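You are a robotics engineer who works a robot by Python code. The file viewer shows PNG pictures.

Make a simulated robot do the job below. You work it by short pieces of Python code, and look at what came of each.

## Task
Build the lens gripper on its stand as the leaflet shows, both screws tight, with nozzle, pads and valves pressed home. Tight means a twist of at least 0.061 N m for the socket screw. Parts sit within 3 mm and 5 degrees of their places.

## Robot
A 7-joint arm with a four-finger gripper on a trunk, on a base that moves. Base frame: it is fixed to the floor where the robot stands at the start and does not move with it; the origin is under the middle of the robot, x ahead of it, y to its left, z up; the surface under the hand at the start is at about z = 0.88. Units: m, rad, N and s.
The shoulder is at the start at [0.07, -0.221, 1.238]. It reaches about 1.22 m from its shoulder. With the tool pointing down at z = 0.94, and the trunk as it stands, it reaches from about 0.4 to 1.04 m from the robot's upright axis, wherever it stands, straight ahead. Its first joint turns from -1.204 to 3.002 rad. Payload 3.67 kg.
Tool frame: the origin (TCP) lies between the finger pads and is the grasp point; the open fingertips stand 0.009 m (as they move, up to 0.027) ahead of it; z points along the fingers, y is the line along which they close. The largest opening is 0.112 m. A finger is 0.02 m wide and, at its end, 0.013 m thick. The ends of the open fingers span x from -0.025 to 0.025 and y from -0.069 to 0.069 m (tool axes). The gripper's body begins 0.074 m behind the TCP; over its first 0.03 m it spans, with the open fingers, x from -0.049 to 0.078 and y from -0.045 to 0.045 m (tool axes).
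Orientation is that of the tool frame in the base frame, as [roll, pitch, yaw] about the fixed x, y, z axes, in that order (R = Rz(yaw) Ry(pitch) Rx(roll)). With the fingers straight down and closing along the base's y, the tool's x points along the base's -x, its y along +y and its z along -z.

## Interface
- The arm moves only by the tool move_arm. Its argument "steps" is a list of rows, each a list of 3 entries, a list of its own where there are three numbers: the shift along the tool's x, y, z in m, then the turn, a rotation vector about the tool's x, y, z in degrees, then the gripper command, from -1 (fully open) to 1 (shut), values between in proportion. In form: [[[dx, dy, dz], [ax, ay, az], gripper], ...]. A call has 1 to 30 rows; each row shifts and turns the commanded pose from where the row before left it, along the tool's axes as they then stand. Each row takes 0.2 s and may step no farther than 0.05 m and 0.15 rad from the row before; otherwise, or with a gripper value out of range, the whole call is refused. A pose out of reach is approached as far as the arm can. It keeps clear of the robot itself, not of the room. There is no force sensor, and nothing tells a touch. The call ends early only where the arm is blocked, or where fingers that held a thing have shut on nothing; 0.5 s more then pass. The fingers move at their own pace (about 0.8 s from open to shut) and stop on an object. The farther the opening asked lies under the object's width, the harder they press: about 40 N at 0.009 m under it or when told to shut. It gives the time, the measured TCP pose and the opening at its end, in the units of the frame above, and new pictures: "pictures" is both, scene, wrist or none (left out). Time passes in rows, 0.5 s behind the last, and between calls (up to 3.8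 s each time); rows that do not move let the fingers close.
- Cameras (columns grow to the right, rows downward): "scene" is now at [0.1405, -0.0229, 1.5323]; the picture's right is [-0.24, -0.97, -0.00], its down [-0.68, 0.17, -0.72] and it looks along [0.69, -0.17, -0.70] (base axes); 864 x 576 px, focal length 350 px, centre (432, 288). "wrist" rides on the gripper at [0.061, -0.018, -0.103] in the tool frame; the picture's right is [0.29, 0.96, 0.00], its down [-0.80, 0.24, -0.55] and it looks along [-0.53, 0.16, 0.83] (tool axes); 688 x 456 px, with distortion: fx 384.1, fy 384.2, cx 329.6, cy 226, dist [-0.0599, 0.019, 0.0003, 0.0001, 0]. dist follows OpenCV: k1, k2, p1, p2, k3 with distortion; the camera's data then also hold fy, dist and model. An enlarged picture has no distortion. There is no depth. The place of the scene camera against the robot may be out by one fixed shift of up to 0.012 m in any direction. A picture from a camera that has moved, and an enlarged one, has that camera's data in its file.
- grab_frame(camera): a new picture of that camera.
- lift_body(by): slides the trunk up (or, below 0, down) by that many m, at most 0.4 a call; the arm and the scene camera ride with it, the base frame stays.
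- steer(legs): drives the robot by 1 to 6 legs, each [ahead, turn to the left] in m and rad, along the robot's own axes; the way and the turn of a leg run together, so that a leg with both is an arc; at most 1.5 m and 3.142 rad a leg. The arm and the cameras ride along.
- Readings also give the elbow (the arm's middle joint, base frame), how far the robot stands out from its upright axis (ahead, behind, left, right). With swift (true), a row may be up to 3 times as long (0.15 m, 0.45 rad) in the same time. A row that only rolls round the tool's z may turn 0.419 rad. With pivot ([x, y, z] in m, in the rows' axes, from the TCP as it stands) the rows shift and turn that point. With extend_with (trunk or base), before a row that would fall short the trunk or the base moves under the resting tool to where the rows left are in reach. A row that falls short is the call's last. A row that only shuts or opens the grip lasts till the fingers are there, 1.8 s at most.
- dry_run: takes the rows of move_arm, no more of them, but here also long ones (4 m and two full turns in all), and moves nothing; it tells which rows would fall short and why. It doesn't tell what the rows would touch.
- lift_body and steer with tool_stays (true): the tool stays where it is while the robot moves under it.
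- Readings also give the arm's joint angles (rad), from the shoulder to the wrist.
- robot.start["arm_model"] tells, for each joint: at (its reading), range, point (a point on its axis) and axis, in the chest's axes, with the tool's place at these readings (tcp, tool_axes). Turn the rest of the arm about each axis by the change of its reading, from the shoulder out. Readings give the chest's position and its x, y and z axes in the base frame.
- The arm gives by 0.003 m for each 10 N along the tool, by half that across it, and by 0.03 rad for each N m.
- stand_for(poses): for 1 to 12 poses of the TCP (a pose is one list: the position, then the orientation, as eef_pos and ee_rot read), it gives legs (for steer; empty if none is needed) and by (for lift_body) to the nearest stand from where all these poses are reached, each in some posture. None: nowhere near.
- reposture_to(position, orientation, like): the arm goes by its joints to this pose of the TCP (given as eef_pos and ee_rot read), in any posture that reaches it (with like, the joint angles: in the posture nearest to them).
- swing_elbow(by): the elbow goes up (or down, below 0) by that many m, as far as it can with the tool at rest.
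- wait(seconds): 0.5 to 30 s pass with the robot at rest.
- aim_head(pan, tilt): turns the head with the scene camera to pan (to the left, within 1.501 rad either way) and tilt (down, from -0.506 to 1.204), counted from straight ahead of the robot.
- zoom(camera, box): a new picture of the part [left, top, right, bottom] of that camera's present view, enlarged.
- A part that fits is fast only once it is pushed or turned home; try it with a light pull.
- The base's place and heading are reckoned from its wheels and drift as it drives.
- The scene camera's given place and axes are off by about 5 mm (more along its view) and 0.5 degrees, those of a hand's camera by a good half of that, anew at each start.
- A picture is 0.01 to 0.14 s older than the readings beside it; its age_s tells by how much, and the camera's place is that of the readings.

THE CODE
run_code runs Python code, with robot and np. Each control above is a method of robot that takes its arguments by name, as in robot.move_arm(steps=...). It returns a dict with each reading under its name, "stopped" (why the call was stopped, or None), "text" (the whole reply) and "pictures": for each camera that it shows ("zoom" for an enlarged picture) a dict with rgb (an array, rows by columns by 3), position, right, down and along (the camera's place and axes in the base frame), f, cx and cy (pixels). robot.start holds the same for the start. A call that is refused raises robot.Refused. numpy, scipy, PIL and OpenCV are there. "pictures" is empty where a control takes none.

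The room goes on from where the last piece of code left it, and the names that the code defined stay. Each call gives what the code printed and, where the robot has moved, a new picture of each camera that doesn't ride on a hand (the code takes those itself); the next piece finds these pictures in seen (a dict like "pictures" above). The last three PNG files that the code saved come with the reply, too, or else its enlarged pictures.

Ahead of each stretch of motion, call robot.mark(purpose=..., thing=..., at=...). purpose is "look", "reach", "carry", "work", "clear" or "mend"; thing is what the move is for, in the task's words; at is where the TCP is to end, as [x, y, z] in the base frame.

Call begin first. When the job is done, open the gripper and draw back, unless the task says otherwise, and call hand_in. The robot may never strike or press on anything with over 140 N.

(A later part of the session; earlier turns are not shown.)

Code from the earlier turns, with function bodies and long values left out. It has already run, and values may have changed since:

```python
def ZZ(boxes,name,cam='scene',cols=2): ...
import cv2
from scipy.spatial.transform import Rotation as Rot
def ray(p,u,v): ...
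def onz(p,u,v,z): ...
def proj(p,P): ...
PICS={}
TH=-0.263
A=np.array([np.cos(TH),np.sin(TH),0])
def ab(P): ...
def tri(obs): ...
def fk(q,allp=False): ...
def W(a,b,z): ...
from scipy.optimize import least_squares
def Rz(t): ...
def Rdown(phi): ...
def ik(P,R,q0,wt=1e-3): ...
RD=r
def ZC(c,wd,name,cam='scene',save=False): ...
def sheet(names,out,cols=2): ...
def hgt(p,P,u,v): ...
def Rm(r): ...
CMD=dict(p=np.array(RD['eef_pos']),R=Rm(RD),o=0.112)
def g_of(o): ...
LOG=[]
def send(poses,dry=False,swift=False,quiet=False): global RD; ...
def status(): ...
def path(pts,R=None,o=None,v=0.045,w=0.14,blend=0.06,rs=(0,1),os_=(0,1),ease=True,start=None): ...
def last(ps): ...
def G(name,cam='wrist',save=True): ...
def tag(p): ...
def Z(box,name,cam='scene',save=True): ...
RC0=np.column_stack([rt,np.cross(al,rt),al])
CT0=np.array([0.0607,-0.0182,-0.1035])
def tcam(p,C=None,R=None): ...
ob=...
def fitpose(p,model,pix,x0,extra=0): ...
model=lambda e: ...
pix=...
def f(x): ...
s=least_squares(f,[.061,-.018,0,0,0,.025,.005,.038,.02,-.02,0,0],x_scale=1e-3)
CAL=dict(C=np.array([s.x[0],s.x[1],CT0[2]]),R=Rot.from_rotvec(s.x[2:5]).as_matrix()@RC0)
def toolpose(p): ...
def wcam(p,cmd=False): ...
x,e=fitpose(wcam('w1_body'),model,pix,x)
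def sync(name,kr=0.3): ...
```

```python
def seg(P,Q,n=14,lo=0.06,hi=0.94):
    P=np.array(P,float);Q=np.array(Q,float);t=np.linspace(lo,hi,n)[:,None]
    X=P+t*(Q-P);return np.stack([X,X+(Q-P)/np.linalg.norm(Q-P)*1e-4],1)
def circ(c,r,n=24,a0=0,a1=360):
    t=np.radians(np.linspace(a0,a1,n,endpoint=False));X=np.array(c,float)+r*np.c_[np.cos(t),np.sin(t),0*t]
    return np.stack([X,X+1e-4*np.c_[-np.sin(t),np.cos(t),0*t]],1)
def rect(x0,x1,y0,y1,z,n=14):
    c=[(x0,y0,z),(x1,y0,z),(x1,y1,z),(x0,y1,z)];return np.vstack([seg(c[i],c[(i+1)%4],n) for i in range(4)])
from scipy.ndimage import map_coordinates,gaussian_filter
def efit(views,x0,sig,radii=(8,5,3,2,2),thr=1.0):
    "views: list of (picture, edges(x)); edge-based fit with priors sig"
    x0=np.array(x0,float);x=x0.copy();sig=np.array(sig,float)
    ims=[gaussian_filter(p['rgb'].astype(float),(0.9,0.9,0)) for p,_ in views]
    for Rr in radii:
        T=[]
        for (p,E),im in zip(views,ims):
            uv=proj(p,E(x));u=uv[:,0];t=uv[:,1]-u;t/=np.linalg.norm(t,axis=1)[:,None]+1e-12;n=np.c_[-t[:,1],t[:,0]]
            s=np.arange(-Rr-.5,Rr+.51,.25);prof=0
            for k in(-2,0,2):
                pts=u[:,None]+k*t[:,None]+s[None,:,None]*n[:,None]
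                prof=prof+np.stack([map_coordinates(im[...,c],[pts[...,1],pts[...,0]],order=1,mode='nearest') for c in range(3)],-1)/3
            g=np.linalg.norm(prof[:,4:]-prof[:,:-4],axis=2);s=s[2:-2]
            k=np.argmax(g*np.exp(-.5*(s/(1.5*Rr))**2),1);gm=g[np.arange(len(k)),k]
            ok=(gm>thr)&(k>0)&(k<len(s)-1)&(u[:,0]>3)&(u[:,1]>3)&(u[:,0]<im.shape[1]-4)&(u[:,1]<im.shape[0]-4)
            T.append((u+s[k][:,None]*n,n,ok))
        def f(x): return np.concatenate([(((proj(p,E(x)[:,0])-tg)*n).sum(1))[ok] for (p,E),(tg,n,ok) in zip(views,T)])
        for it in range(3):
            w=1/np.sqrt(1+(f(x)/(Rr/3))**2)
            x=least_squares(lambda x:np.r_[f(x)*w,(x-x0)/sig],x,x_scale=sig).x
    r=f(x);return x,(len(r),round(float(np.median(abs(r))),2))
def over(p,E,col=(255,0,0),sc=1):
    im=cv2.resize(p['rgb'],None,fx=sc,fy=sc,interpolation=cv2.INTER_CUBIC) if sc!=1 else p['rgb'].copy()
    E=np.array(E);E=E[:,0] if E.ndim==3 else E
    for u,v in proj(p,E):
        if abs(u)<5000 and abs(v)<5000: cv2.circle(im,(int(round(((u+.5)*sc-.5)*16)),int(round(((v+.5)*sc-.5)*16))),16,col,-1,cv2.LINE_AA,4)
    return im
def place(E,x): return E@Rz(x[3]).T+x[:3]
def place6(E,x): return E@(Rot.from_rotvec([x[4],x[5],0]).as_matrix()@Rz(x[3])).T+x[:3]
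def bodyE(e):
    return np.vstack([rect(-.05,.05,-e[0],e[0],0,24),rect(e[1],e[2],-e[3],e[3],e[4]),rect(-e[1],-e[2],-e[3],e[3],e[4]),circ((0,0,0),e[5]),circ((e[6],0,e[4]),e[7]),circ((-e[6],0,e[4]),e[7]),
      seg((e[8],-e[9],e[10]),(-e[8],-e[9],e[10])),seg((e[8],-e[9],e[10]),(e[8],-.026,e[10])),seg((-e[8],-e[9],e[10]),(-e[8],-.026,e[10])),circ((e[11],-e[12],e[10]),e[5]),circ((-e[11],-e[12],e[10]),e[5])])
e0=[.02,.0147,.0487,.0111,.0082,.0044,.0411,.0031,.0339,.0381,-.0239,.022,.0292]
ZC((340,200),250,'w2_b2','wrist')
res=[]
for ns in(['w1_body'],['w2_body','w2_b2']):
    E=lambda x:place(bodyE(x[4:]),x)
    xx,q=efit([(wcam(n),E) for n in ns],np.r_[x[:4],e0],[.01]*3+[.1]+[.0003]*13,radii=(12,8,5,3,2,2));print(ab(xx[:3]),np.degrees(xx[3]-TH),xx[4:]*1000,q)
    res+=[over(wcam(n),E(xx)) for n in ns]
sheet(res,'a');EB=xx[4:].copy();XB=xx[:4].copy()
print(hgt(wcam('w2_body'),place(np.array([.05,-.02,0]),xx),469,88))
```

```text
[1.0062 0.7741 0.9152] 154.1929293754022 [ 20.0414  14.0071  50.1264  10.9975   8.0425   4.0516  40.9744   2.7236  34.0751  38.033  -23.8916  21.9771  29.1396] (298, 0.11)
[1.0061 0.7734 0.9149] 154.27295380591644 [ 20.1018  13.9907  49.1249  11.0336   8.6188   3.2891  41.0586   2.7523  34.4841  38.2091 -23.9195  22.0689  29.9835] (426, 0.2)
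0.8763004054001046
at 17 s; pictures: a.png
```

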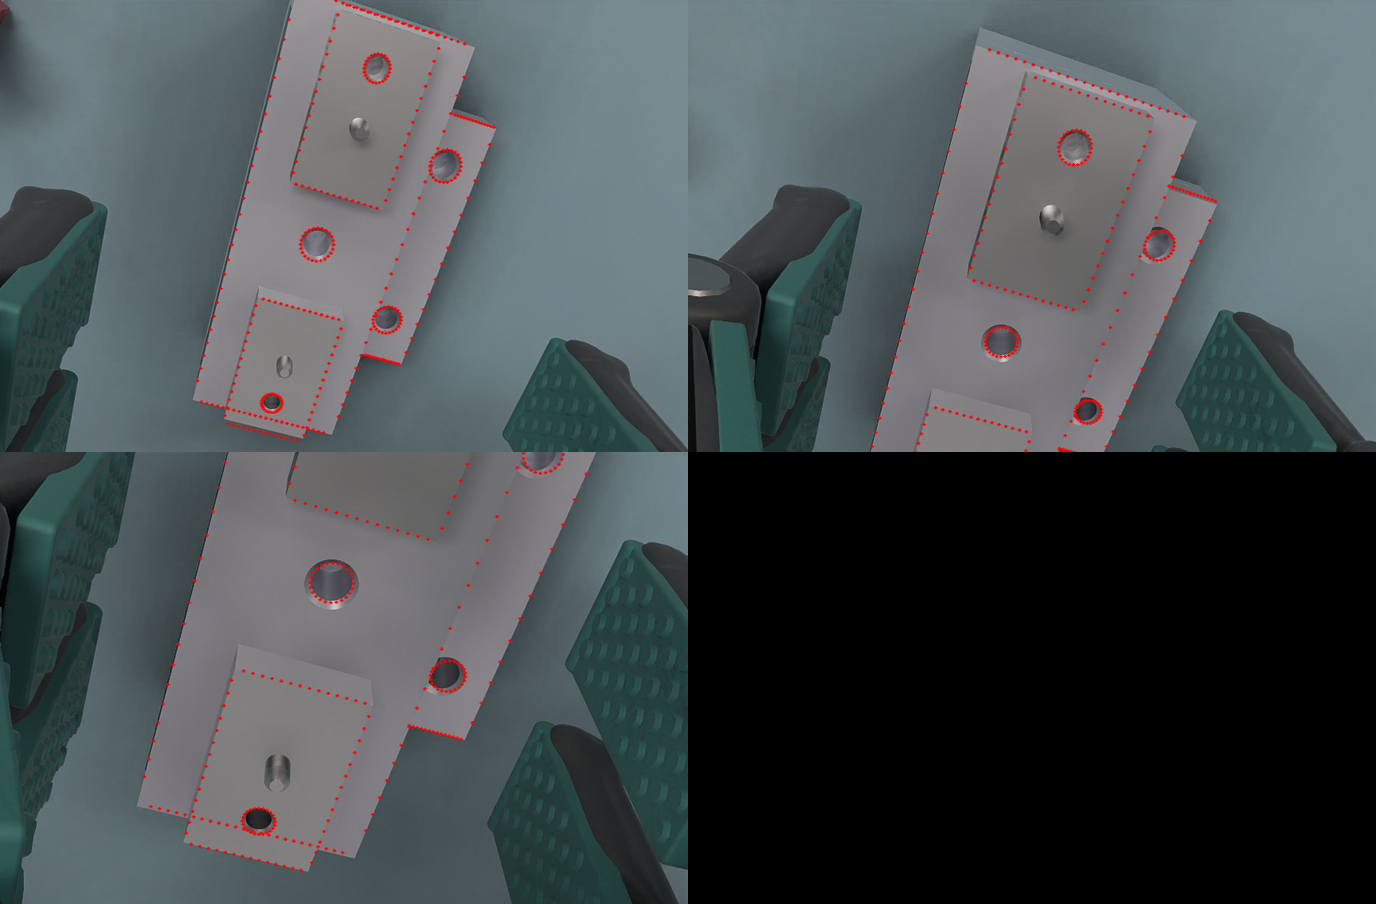

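```python
EB=np.array([20,14,49,11,8,4.1,41,2.75,34,38,-24,22,29])/1000
ZT=0.875
sync('w2_body',0.3)
ps=path([W(1.0061,0.7736,0.927)],Rdown(154.25),0.056,v=0.02)
ps+=[(ps[-1][0],ps[-1][1],0.028)]*2
send(ps)
G('w3');ZC((325,200),400,'w3_body','wrist',True)
```

```text
t 18.9 ab [1.0062 0.7732 0.9263] err mm [ 0.1 -0.4 -0.7] deg [-0.24  0.11 -0.01] open 0.0401 
  q [1.946, -0.309, 0.56, 1.042, -0.503, -0.984, 1.414] chest z 1.2368
at 19 s; pictures: scene, w3.png, w3_body.png
```

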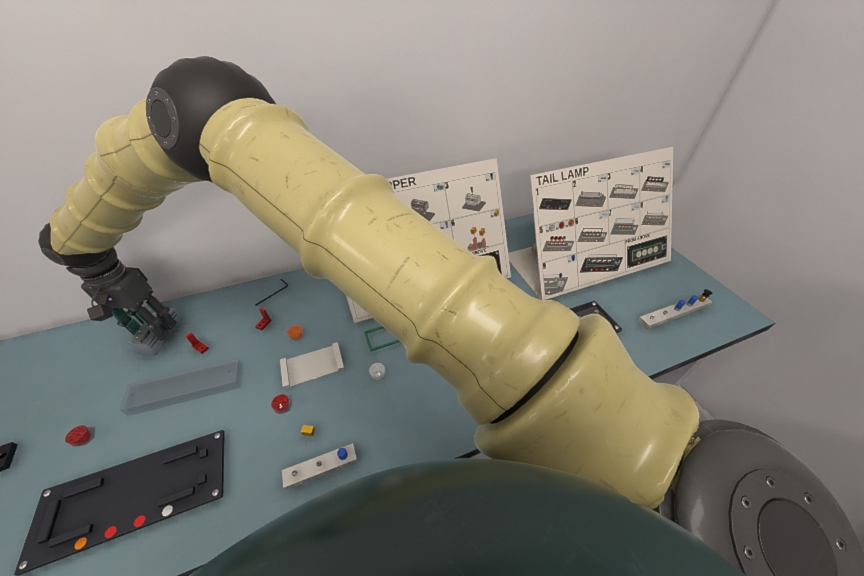

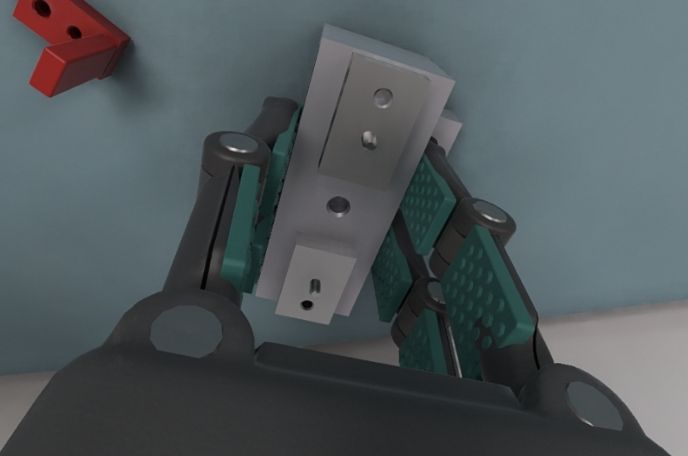

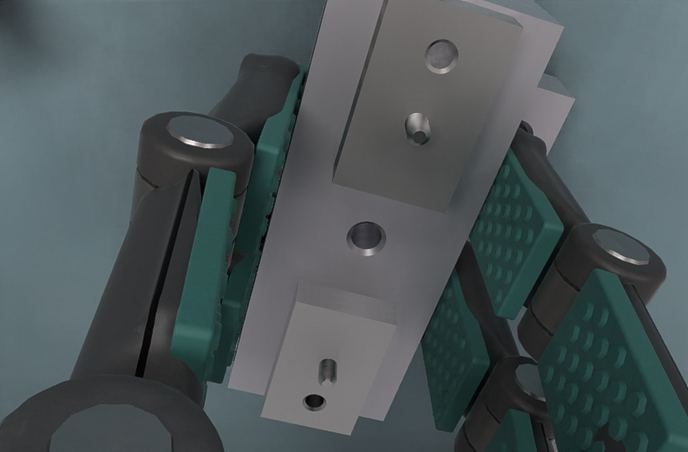

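```python
ZC((75,52),160,'w3_f1','wrist');ZC((150,325),105,'s6')
def bodyE2(e=EB):
    return np.vstack([rect(-.05,.05,-e[0],e[0],0,24),rect(e[1],e[2],-e[3],e[3],e[4]),rect(-e[1],-e[2],-e[3],e[3],e[4]),circ((0,0,0),e[5]),circ((e[6],0,e[4]),e[7]),circ((-e[6],0,e[4]),e[7]),
      seg((e[8],-e[9],e[10]),(.02,-e[9],e[10])),seg((e[8],-e[9],e[10]),(e[8],-.031,e[10])),seg((.05,.02,-.04),(.05,-.015,-.04))])
FL=np.diag([1.,-1,-1])
def fcam(n):
    "camera in the flipped tool frame (x as tool x, z up)"
    return tcam(n,FL@CAL['C'],FL@CAL['R'])
ZC((385,100),300,'w3_b2','wrist')
E=lambda x:place6(bodyE2(),x)
xx,q=efit([(fcam(n),E) for n in['w3_body','w3_b2']],[0,0,-.012,0,0,0],[.005]*3+[.05]*3,radii=(12,8,5,3,2,2));print(xx[:3]*1000,np.degrees(xx[3:]),q)
sheet([over(fcam(n),E(xx)) for n in['w3_body','w3_b2']]+['w3_f1','s6'],'a')
p=PICS['s3_body'];print('scene body centre',ab(onz(p,1260-864,239,0.915)))
p=PICS['s3_stand'];print([ab(onz(p,u,v,0.913)) for u,v in[(405,778-576),(596,713-576)]])
```

```text
[ -0.2653   0.1611 -10.8721] [ 0.1845 -0.3009  0.0955] (440, 0.03)
scene body centre [1.0305 0.7708 0.915 ]
[array([ 0.7027, -0.129 ,  0.913 ]), array([ 0.7026, -0.1772,  0.913 ])]
at 19 s; pictures: a.png
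```

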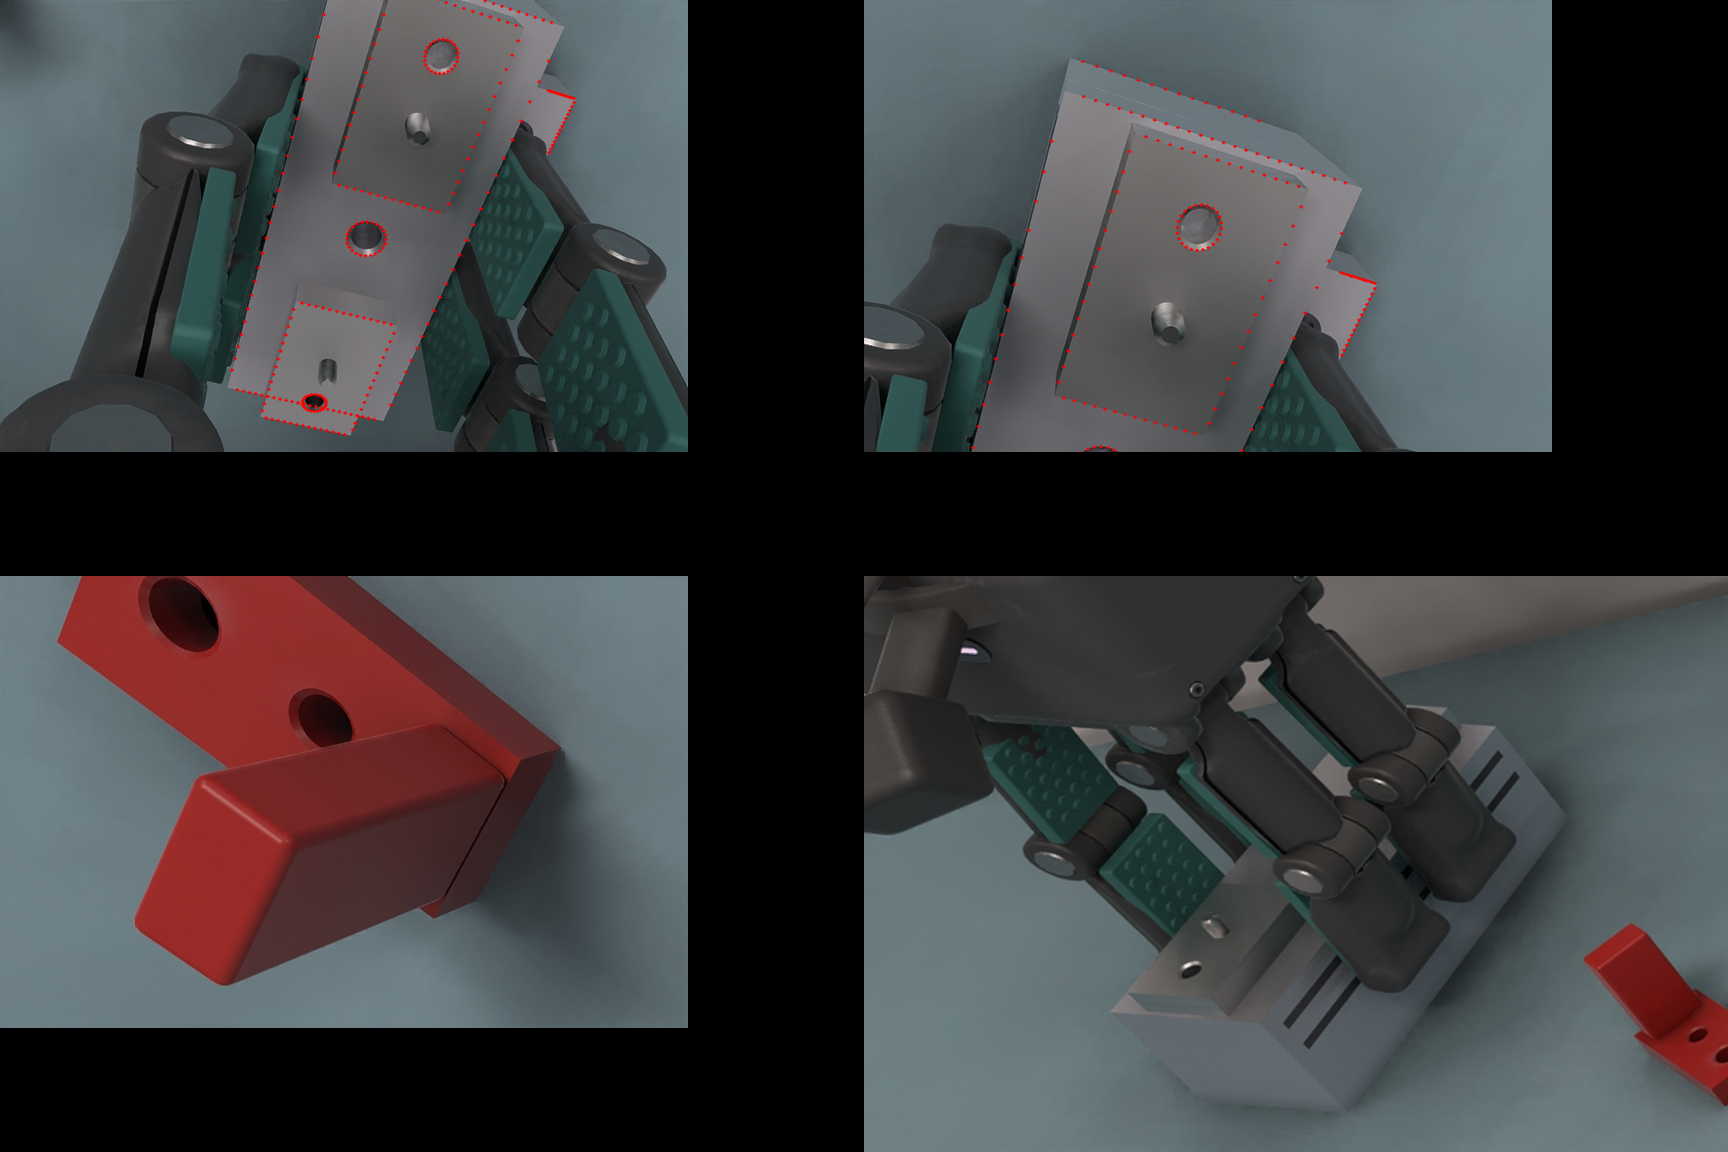

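```python
robot.mark(purpose='carry',thing='gripper body',at=list(W(0.69,-0.14,0.955)))
ps=path([W(1.0,0.77,1.03),W(0.70,0.30,1.04),W(0.615,-0.135,1.01)],Rdown(270),v=0.048,blend=0.2,rs=(0.06,0.95))
print(len(ps));send(ps);G('w4')
```

```text
25
STOPPED clock: 20.3
eef_pos: [1.1137, 0.4345, 1.0212]
ee_rot: [3.139, 0.002, 2.61]
opening: 0.0281
joint angles: [2.175, -0.168, 0.635, 1.375, -0.539, -0.929, 1.3]
elbow: [0.8067, 0.1657, 1.5027]
joints allow a turn about the tool's z of: [1.047, -4.538]
trunk travel left (down, up): [-0.686, 0.154]
robot x, y, heading: [0.314, 0.3262, -0.084]
stands out: [0.854, 0.28, 0.3, 0.3]
chest position: [0.3142, 0.3254, 1.2384]
chest axes: [[0.9961, -0.0877, -0.0011], [0.0877, 0.9961, -0.0008], [0.0011, 0.0007, 1.0]]
head pan, tilt: [-0.548, 0.799]
stopped in row 5: the held thing left the tool; the commanded pose is now the measured one
at 20 s; pictures: scene, w4.png
```

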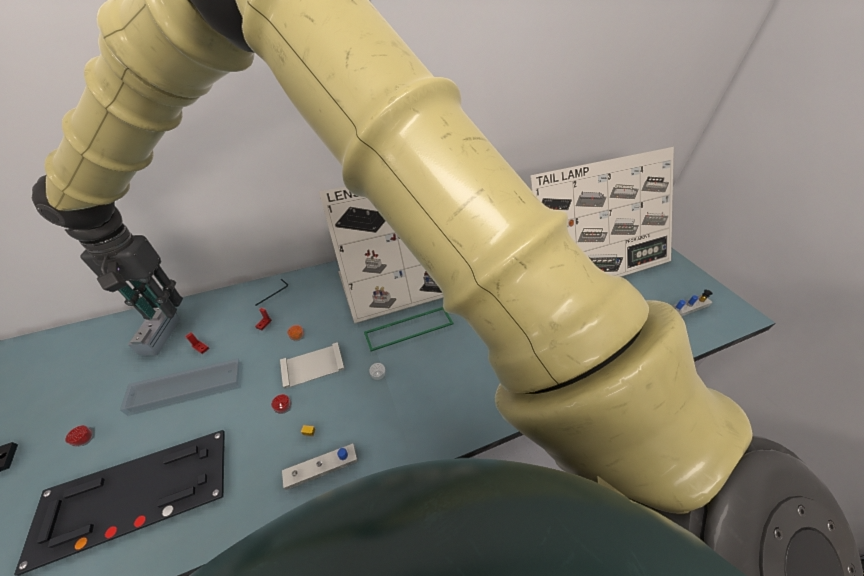

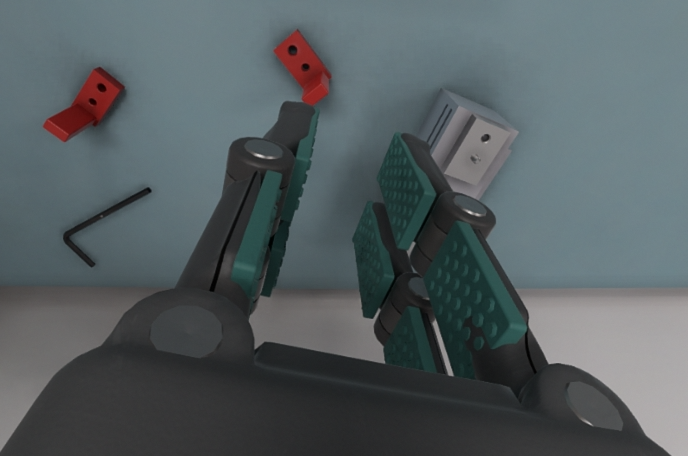

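```python
CMD.update(p=toolpose('w4')[0],R=toolpose('w4')[1],o=0.028)
ZC((156,330),90,'s7_body');ZC((470,140),180,'w4_body','wrist');ZC((100,170),330,'w4_key','wrist');ZC((305,70),150,'w4_f1','wrist');ZC((85,105),150,'w4_f2','wrist');ZC((105,226),150,'w4_k2','wrist');ZC((350,200),330,'w4_fing','wrist')
sheet(['s3_body','s7_body','w4_body','w4_fing'],'a')
print(LOG[-2][1])
```

```text
{'stopped': None, 'clock': 18.9, 'eef_pos': [1.1726, 0.485, 0.9263], 'ee_rot': [-3.137, 0.0, 2.429], 'opening': 0.0401, 'joint angles': [1.946, -0.309, 0.56, 1.042, -0.503, -0.984, 1.414], 'elbow': [0.8443, 0.2346, 1.3897], "joints allow a turn about the tool's z of": [0.698, -4.712], 'trunk travel left (down, up)': [-0.686, 0.154], 'robot x, y, heading': [0.314, 0.3262, -0.084], 'stands out': [0.911, 0.28, 0.307, 0.306], 'chest position': [0.3127, 0.3234, 1.2368], 'chest axes': [[0.9961, -0.088, -0.0002], [0.088, 0.9961, 0.0001], [0.0002, -0.0001, 1.0]], 'head pan, tilt': [-0.548, 0.799]}
at 20 s; pictures: a.png
```

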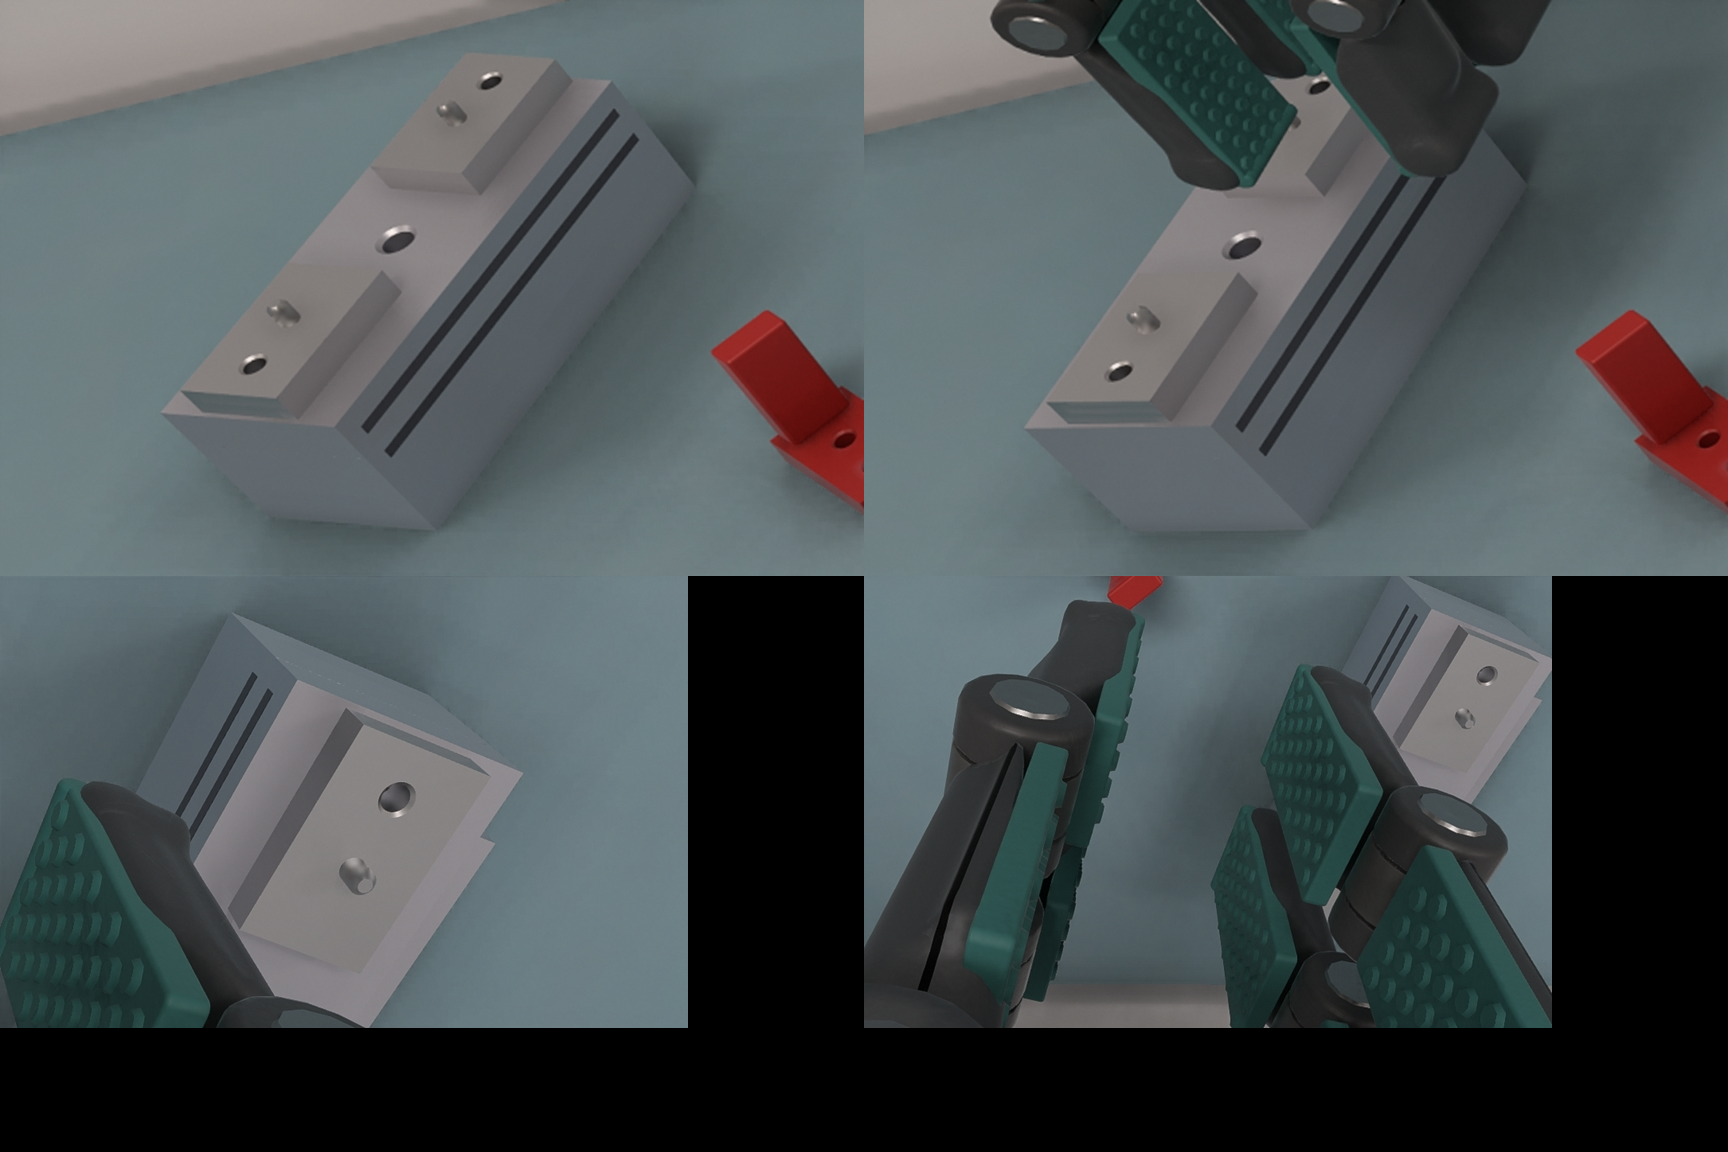

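```python
def send(poses,dry=False,swift=False,quiet=False):
    "poses: list of (p,R,opening), one per row"
    global RD
    for k in range(0,len(poses),30):
        p0,R0=CMD['p'],CMD['R'];rows=[]
        for p,R,o in poses[k:k+30]:
            rows.append([[round(float(x),7)+0. for x in R0.T@(p-p0)],[round(float(x),5)+0. for x in np.degrees(Rot.from_matrix(R0.T@R).as_rotvec())],g_of(o)]);p0,R0=p,R
        if dry: print(robot.dry_run(steps=rows)['text']);return
        r=robot.move_arm(steps=rows,**({'swift':True} if swift else {}));RD=r
        CMD.update(p=np.array(p0),R=R0,o=o)
        if r['stopped']:
            CMD.update(p=np.array(r['eef_pos']),R=Rm(r));print('STOPPED',r['text']);return r
        LOG.append((dict(CMD),{k:v for k,v in r.items() if k not in('pictures','text')}))
    if not quiet: status()
    return r
def hold(ps,o,n=1):
    st=last(ps) if ps else CMD
    return ps+[(st['p'],st['R'],o)]*n
m=lambda e:[(.05,.02,0),(.05,-.02,0),(.05,.02,-.04),(.041,0,.008),(.049,-.011,.008),(.049,.011,.008),(.014,.011,.008),(.034,-.038,-.024)]
x,e=fitpose(wcam('w4_body'),m,[(297,103),(523,197),(233,37),(397,223),(489,198),(363,149),(240,354),(495,267)],XB);print(ab(x[:3]),np.degrees(x[3]-TH),e)
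robot.mark(purpose='mend',thing='gripper body',at=list(x[:3]+[0,0,.007]))
c=ab(x[:3]);XB=x.copy()
send(path([W(c[0],c[1],0.99),W(c[0],c[1],0.955)],Rdown(np.degrees(x[3]-TH)),0.064,os_=(0,.5),rs=(0,.7)))
G('w5');ZC((350,140),400,'w5_body','wrist')
E=lambda x:place(bodyE2(),x)
xx,q=efit([(wcam('w5_body'),E)],XB,[.005]*3+[.05],radii=(12,8,5,3,2,2));print(ab(xx[:3]),np.degrees(xx[3]-TH),q)
sheet([over(wcam('w5_body'),E(xx))],'a',1)
```

```text
[1.0071 0.7787 0.9149] 160.5510907266113 [ 0.5  0.8 -0.6 -0.7 -1.6 -0.6 -0.5  0.4  1.2  2.2  0.1 -0.7  0.5 -1.2  0.2 -0.5]
t 21.8 ab [1.0059 0.7787 0.9545] err mm [-1.1  0.  -0.5] deg [-0.16 -0.19 -0.01] open 0.0639 
  q [1.972, -0.295, 0.599, 1.047, -0.527, -1.016, 1.318] chest z 1.2383
[1.0057 0.777  0.9159] 160.34406582752686 (287, 0.24)
at 22 s; pictures: scene, w5.png, a.png
```

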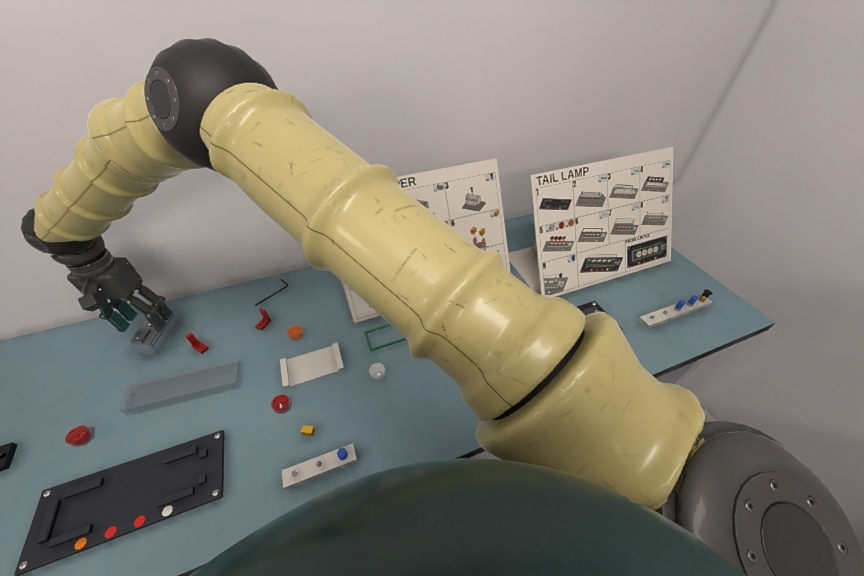

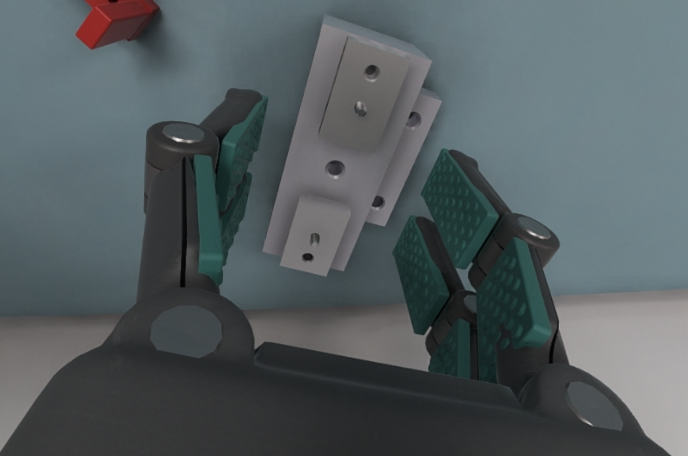

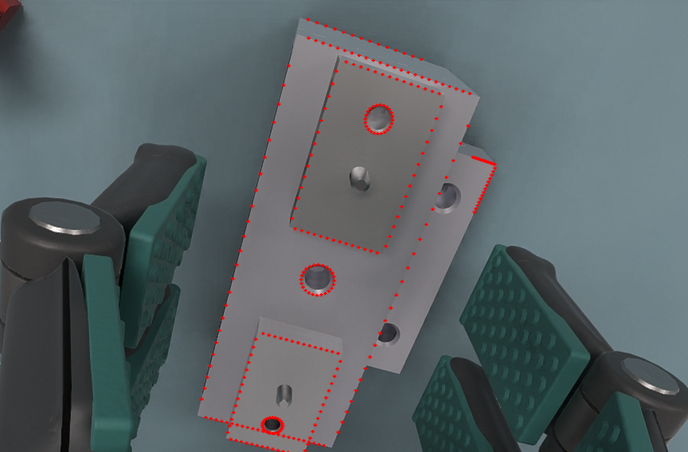

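```python
def onx(p,u,v,x):
    o,d=ray(p,u,v);return o+d*(x-o[0])/d[0]
print('28mm',onx(tcam('w4_fing'),436,87,.025),onx(tcam('w4_fing'),396,189,.0047),onx(tcam('w4_fing'),281,41,.025),onx(tcam('w4_fing'),346,310,-.025))
print('64mm',onx(tcam('w5_body'),497,243,.025),onx(tcam('w5_body'),459,323,.0047),onx(tcam('w5_body'),208,157,.025))
print('40mm',onx(tcam('w3_body'),308,68,.025))
XT,q=efit([(fcam('w5_body'),E)],[0,0,-.039,0],[.005]*3+[.05],radii=(12,8,5,3,2,2));print(XT,q)
```

```text
28mm [0.025  0.014  0.0299] [0.0047 0.014  0.0289] [ 0.025  -0.0143  0.0296] [-0.025   0.0141  0.0295]
64mm [0.025  0.0324 0.0281] [0.0047 0.0322 0.027 ] [ 0.025  -0.0321  0.0277]
40mm [ 0.025  -0.0202  0.029 ]
[ 0.0003  0.0012 -0.0393 -0.005 ] (288, 0.01)
at 22 s; pictures: none, as the robot has not moved
```

```python
CAL['C'][2]=-0.106;ZT=0.8775
def rel(dx,dy,dz,dyaw=0):
    "target from the commanded pose, in the flipped tool frame"
    return CMD['p']+CMD['R']@FL@np.array([dx,dy,dz]),CMD['R']@FL@Rz(dyaw)@FL
P,R=rel(0.0003,0.0012,-0.0308,-0.005)
ps=hold(path([P],R,0.056,v=0.02),0.0,3)
send(ps)
G('w6',save=False);ZC((350,160),400,'w6_body','wrist',True)
```

```text
t 23.9 ab [1.0067 0.7767 0.9242] err mm [ 0.3 -0.9  0. ] deg [-0.22 -0.17 -0.18] open 0.04 
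  q [1.937, -0.305, 0.572, 1.038, -0.527, -0.986, 1.326] chest z 1.2383
at 24 s; pictures: scene, w6_body.png
```

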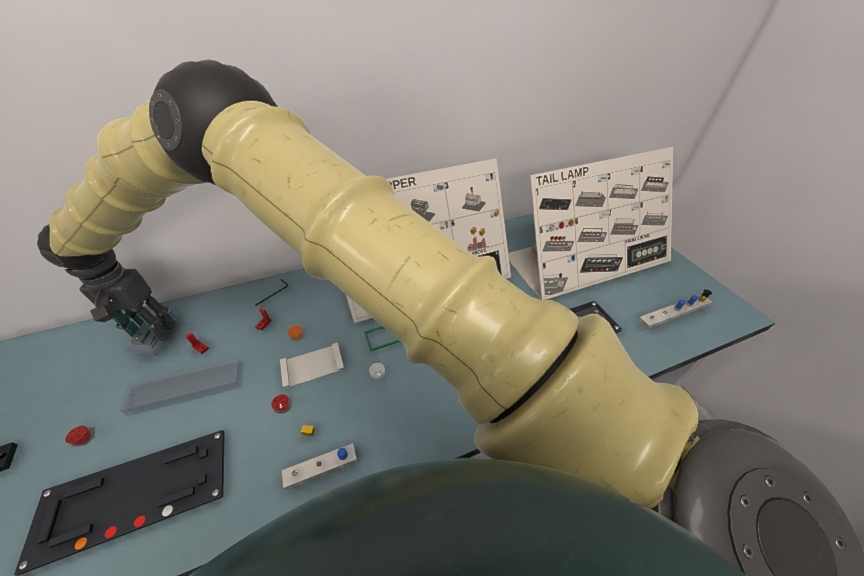

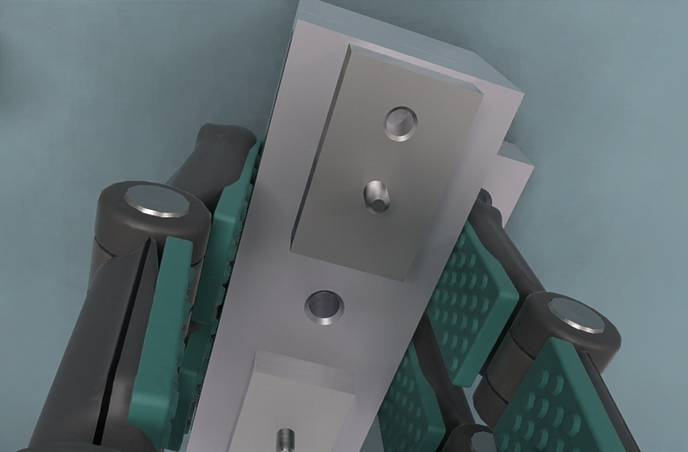

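```python
E6=lambda x:place6(bodyE2(),x)
x1,q=efit([(fcam('w6_body'),E6)],[0,0,-.006,0,0,0],[.005]*3+[.05]*3,radii=(12,8,5,3,2,2));print(x1[:3]*1000,np.degrees(x1[3:]),q)
robot.mark(purpose='carry',thing='gripper body',at=list(W(0.69,-0.14,0.952)))
UP=np.array([0,0,1.])
send([(CMD['p']+UP*d,CMD['R'],0.) for d in(.002,.006,.010)])
ZC((350,160),400,'w7_body','wrist')
x2,q=efit([(fcam('w7_body'),E6)],x1,[.005]*3+[.05]*3,radii=(12,8,5,3,2,2));print(x2[:3]*1000,np.degrees(x2[3:]),q)
ZC((150,325),105,'s8')
sheet([over(fcam('w7_body'),E6(x2)),'s8'],'a')
```

```text
[ 0.6052  0.1596 -6.8536] [ 0.2217 -0.1643 -0.0737] (240, 0.0)
t 25.0 ab [1.0076 0.7767 0.9348] err mm [ 1.3 -1.   0.6] deg [-0.12 -0.08 -0.07] open 0.04 
  q [1.951, -0.304, 0.576, 1.044, -0.52, -0.993, 1.321] chest z 1.2383
[ 0.6103  0.1617 -6.8429] [ 0.2222 -0.1551 -0.0782] (239, 0.01)
at 25 s; pictures: scene, a.png
```

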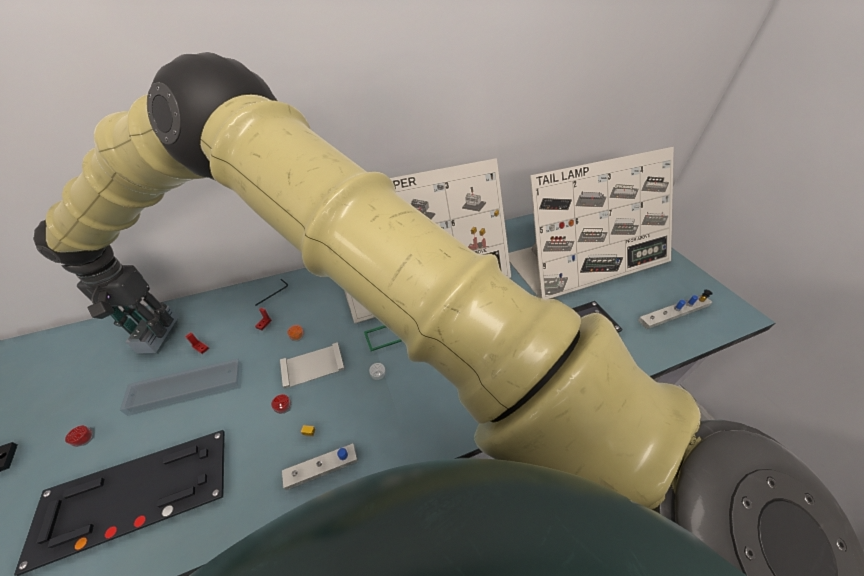

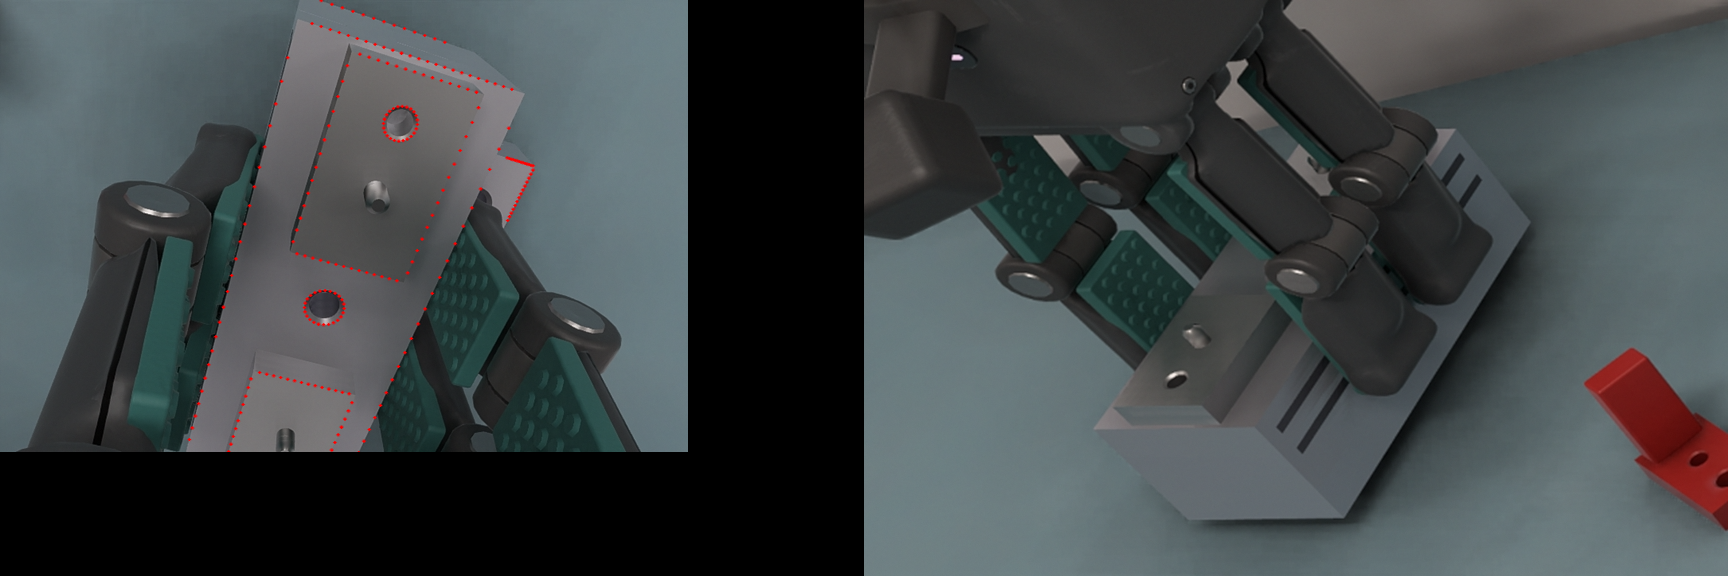

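```python
def path(pts,R=None,o=None,v=0.045,w=0.14,blend=0.06,rs=(0,1),os_=(0,1),acc=0.02,start=None):
    "polyline with rounded corners from the commanded pose; the turn runs over the part rs of the way"
    st=start or CMD
    P=[st['p']]+[np.array(x,float) for x in pts];R0=st['R'];R=R0 if R is None else R;o0=st['o'];o=o0 if o is None else o
    D=[P[0]]
    for i in range(1,len(P)-1):
        l1=np.linalg.norm(P[i]-P[i-1]);l2=np.linalg.norm(P[i+1]-P[i])
        s=P[i]+(P[i-1]-P[i])/l1*min(blend,l1/2);e=P[i]+(P[i+1]-P[i])/l2*min(blend,l2/2)
        D+=list(np.linspace(D[-1],s,60)[1:])+[(1-t)**2*s+2*t*(1-t)*P[i]+t*t*e for t in np.linspace(0,1,30)[1:]]
    D+=list(np.linspace(D[-1],P[-1],120)[1:]);D=np.array(D)
    ds=np.linalg.norm(np.diff(D,axis=0),axis=1)+1e-9;S=np.r_[0,np.cumsum(ds)];L=S[-1]
    rv=Rot.from_matrix(R0.T@R).as_rotvec() if np.shape(R)==(3,3) else np.array(R);ang=np.linalg.norm(rv)
    fr=np.clip((S/L-rs[0])/(rs[1]-rs[0]),0,1);fo=np.clip((S/L-os_[0])/(os_[1]-os_[0]),0,1)
    Sm=(S[1:]+S[:-1])/2
    vv=np.minimum(v,np.sqrt(acc*(np.minimum(Sm,L-Sm)+0.002)))
    T=np.r_[0,np.cumsum(np.maximum(ds/vv,np.diff(fr)*ang/w))];n=max(1,int(np.ceil(T[-1])))
    out=[]
    for t in np.linspace(0,T[-1],n+1)[1:]:
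        out.append((np.array([np.interp(t,T,D[:,j]) for j in range(3)]),R0@Rot.from_rotvec(rv*np.interp(t,T,fr)).as_matrix(),o0+(o-o0)*np.interp(t,T,fo)))
    return out
ps=path([W(1.0,0.775,1.01),W(0.70,0.30,1.015),W(0.615,-0.135,1.0)],Rdown(270),v=0.036,acc=0.008,blend=0.2,rs=(0.06,0.95))
print(len(ps))
ps=path([W(1.0,0.775,1.01),W(0.70,0.30,1.015),W(0.615,-0.135,1.0)],Rdown(270),v=0.049,acc=0.011,blend=0.2,rs=(0.06,0.95)) if len(ps)>30 else ps
print(len(ps));send(ps);G('w8')
```

```text
37
29
t 29.6 ab [0.7029 0.2551 1.0087] err mm [ 87.9 390.1   8.7] deg [  0.11   0.12 -40.81] open 0.04 
  q [2.646, 0.489, 0.241, 2.508, -1.257, -0.571, 0.511] chest z 1.2375
at 30 s; pictures: scene, w8.png
```

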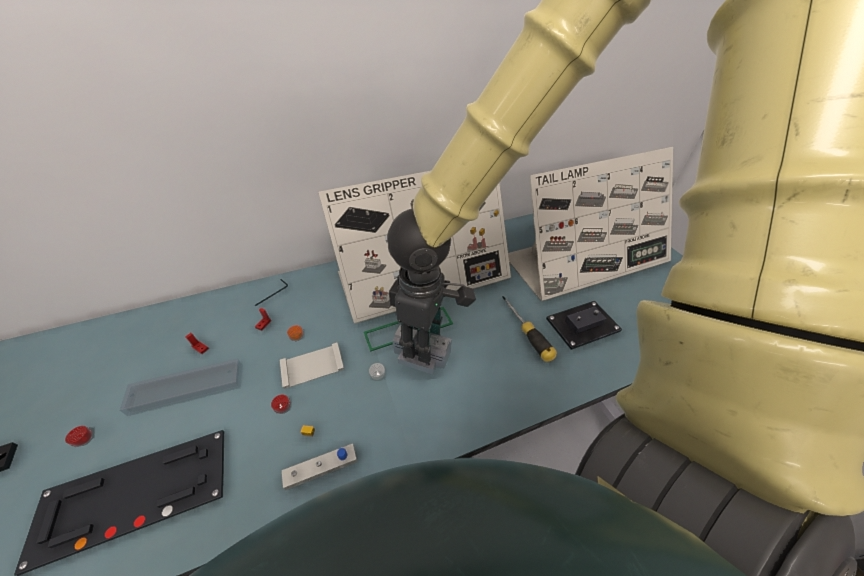

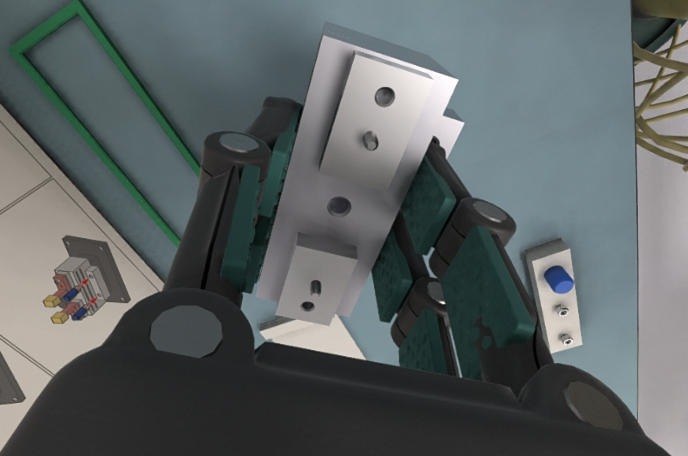

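```python
print(RD['text']);print(RD.keys())
ZC((350,160),400,'w8_body','wrist')
x3,q=efit([(fcam('w8_body'),E6)],x2+[0,0,-.002,0,0,0],[.005]*3+[.05]*3,radii=(12,8,5,3,2,2));print(x3[:3]*1000,np.degrees(x3[3:]),q)
sheet([over(fcam('w8_body'),E6(x3))],'a',1)
for i,(p,R,o) in enumerate(ps[16:22]): print(i+17,ab(p))
```

```text
clock: 29.6
eef_pos: [0.7451, 0.0636, 1.0087]
ee_rot: [3.139, 0.001, -2.546]
opening: 0.04
joint angles: [2.646, 0.489, 0.241, 2.508, -1.257, -0.571, 0.511]
elbow: [0.5924, -0.1636, 1.6289]
out of reach, approached as far as the arm can: row 18 (row 18: joint 4 at its end (1 is at the shoulder); short by 0.045 m and 0.087 rad)
joints allow a turn about the tool's z of: [4.538, -3.665]
trunk travel left (down, up): [-0.686, 0.154]
robot x, y, heading: [0.314, 0.3262, -0.085]
stands out: [0.514, 0.28, 0.3, 0.545]
chest position: [0.3128, 0.3225, 1.2375]
chest axes: [[0.9961, -0.0881, -0.0003], [0.0881, 0.9961, 0.0008], [0.0002, -0.0008, 1.0]]
head pan, tilt: [-0.55, 0.799]
dict_keys(['stopped', 'text', 'clock', 'eef_pos', 'ee_rot', 'opening', 'joint angles', 'elbow', 'out of reach, approached as far as the arm can', "joints allow a turn about the tool's z of", 'trunk travel left (down, up)', 'robot x, y, heading', 'stands out', 'chest position', 'chest axes', 'head pan, tilt', 'pictures'])
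[ 0.5397  0.1494 -6.8886] [ 0.2132 -0.1591 -0.0742] (238, 0.01)
17 [0.7044 0.2595 1.0123]
18 [0.6891 0.2134 1.0114]
19 [0.6759 0.1667 1.0102]
20 [0.6648 0.1194 1.0088]
21 [0.6554 0.0718 1.0071]
22 [0.6467 0.0273 1.0056]
at 30 s; pictures: a.png
```

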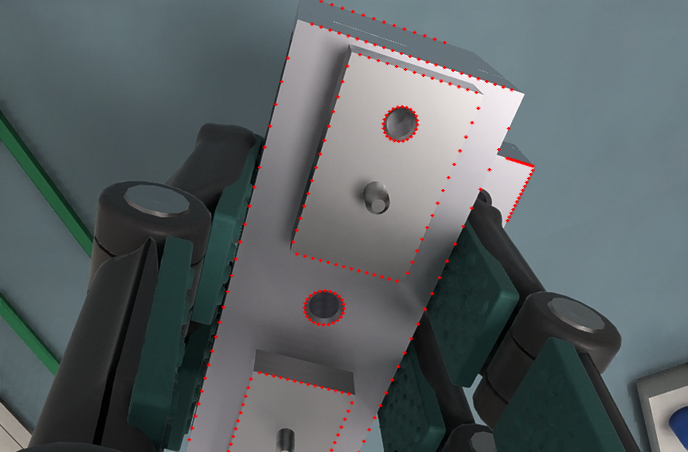

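```python
print(robot.dry_run(steps=[[[0,0,0],[0,0,0],1]])['text'])
P,R=toolpose('w8');CMD.update(p=P,R=R)
ps=path([W(0.76,0.15,1.01),W(0.615,-0.135,1.0)],Rdown(270),v=0.045,acc=0.011,blend=0.12)
send(ps,dry=True)
for d in(0.002,0.006,0.012): print(d,robot.dry_run(steps=[[list(R.T@(-A*d)),[0,0,0],1]])['text'])
```

```text
every row is in reach
every row is in reach
0.002 every row is in reach
0.006 would fall short: row 1 (row 1: joint 4 at its end (1 is at the shoulder); short by 0.004 m and 0.0 rad; the last pose is in reach with the trunk moved by 0.05 m; with extend_with the robot looks for a place from which the rows are in reach)
0.012 would fall short: row 1 (row 1: joint 4 at its end (1 is at the shoulder); short by 0.01 m and 0.0 rad; the last pose is in reach with the trunk moved by -0.1 m; with extend_with the robot looks for a place from which the rows are in reach)
at 30 s; pictures: scene
```

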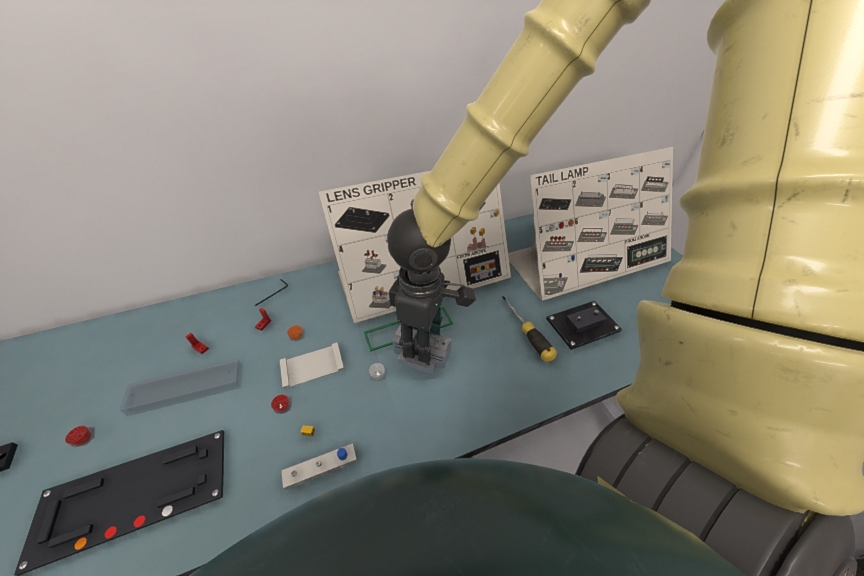

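```python
def mkrows(poses,st=None):
    st=st or CMD;p0,R0=st['p'],st['R'];rows=[]
    for p,R,o in poses:
        rows.append([[round(float(x),7)+0. for x in R0.T@(p-p0)],[round(float(x),5)+0. for x in np.degrees(Rot.from_matrix(R0.T@R).as_rotvec())],g_of(o)]);p0,R0=p,R
    return rows
def send(poses,dry=False,swift=False,quiet=False):
    global RD
    for k in range(0,len(poses),30):
        ch=poses[k:k+30];rows=mkrows(ch)
        t=robot.dry_run(steps=rows)['text']
        if dry: print(t);return
        if not t.startswith('every row is in reach'): raise RuntimeError(t)
        r=robot.move_arm(steps=rows,**({'swift':True} if swift else {}));RD=r
        CMD.update(p=np.array(ch[-1][0]),R=ch[-1][1],o=ch[-1][2])
        if r['stopped'] or 'out of reach' in r['text']:
            CMD.update(p=np.array(r['eef_pos']),R=Rm(r));raise RuntimeError('STOPPED '+r['text'])
        LOG.append((dict(CMD),{k:v for k,v in r.items() if k not in('pictures','text')}))
    if not quiet: status()
    return r
ZC((584,325),84,'s9_stand');ZC((198,343),48,'s9_f1');ZC((264,320),48,'s9_f2');ZC((272,292),54,'s9_key');ZC((307,430),45,'s9_pad')
send(ps);G('w9')
```

```text
t 34.2 ab [ 0.6141 -0.1348  0.9999] err mm [-0.9  0.2 -0.1] deg [-0.34 -0.03 -0.07] open 0.04 
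  q [2.955, 0.473, -0.944, 2.402, -0.457, -0.267, -1.97] chest z 1.2373
at 34 s; pictures: scene, w9.png
```

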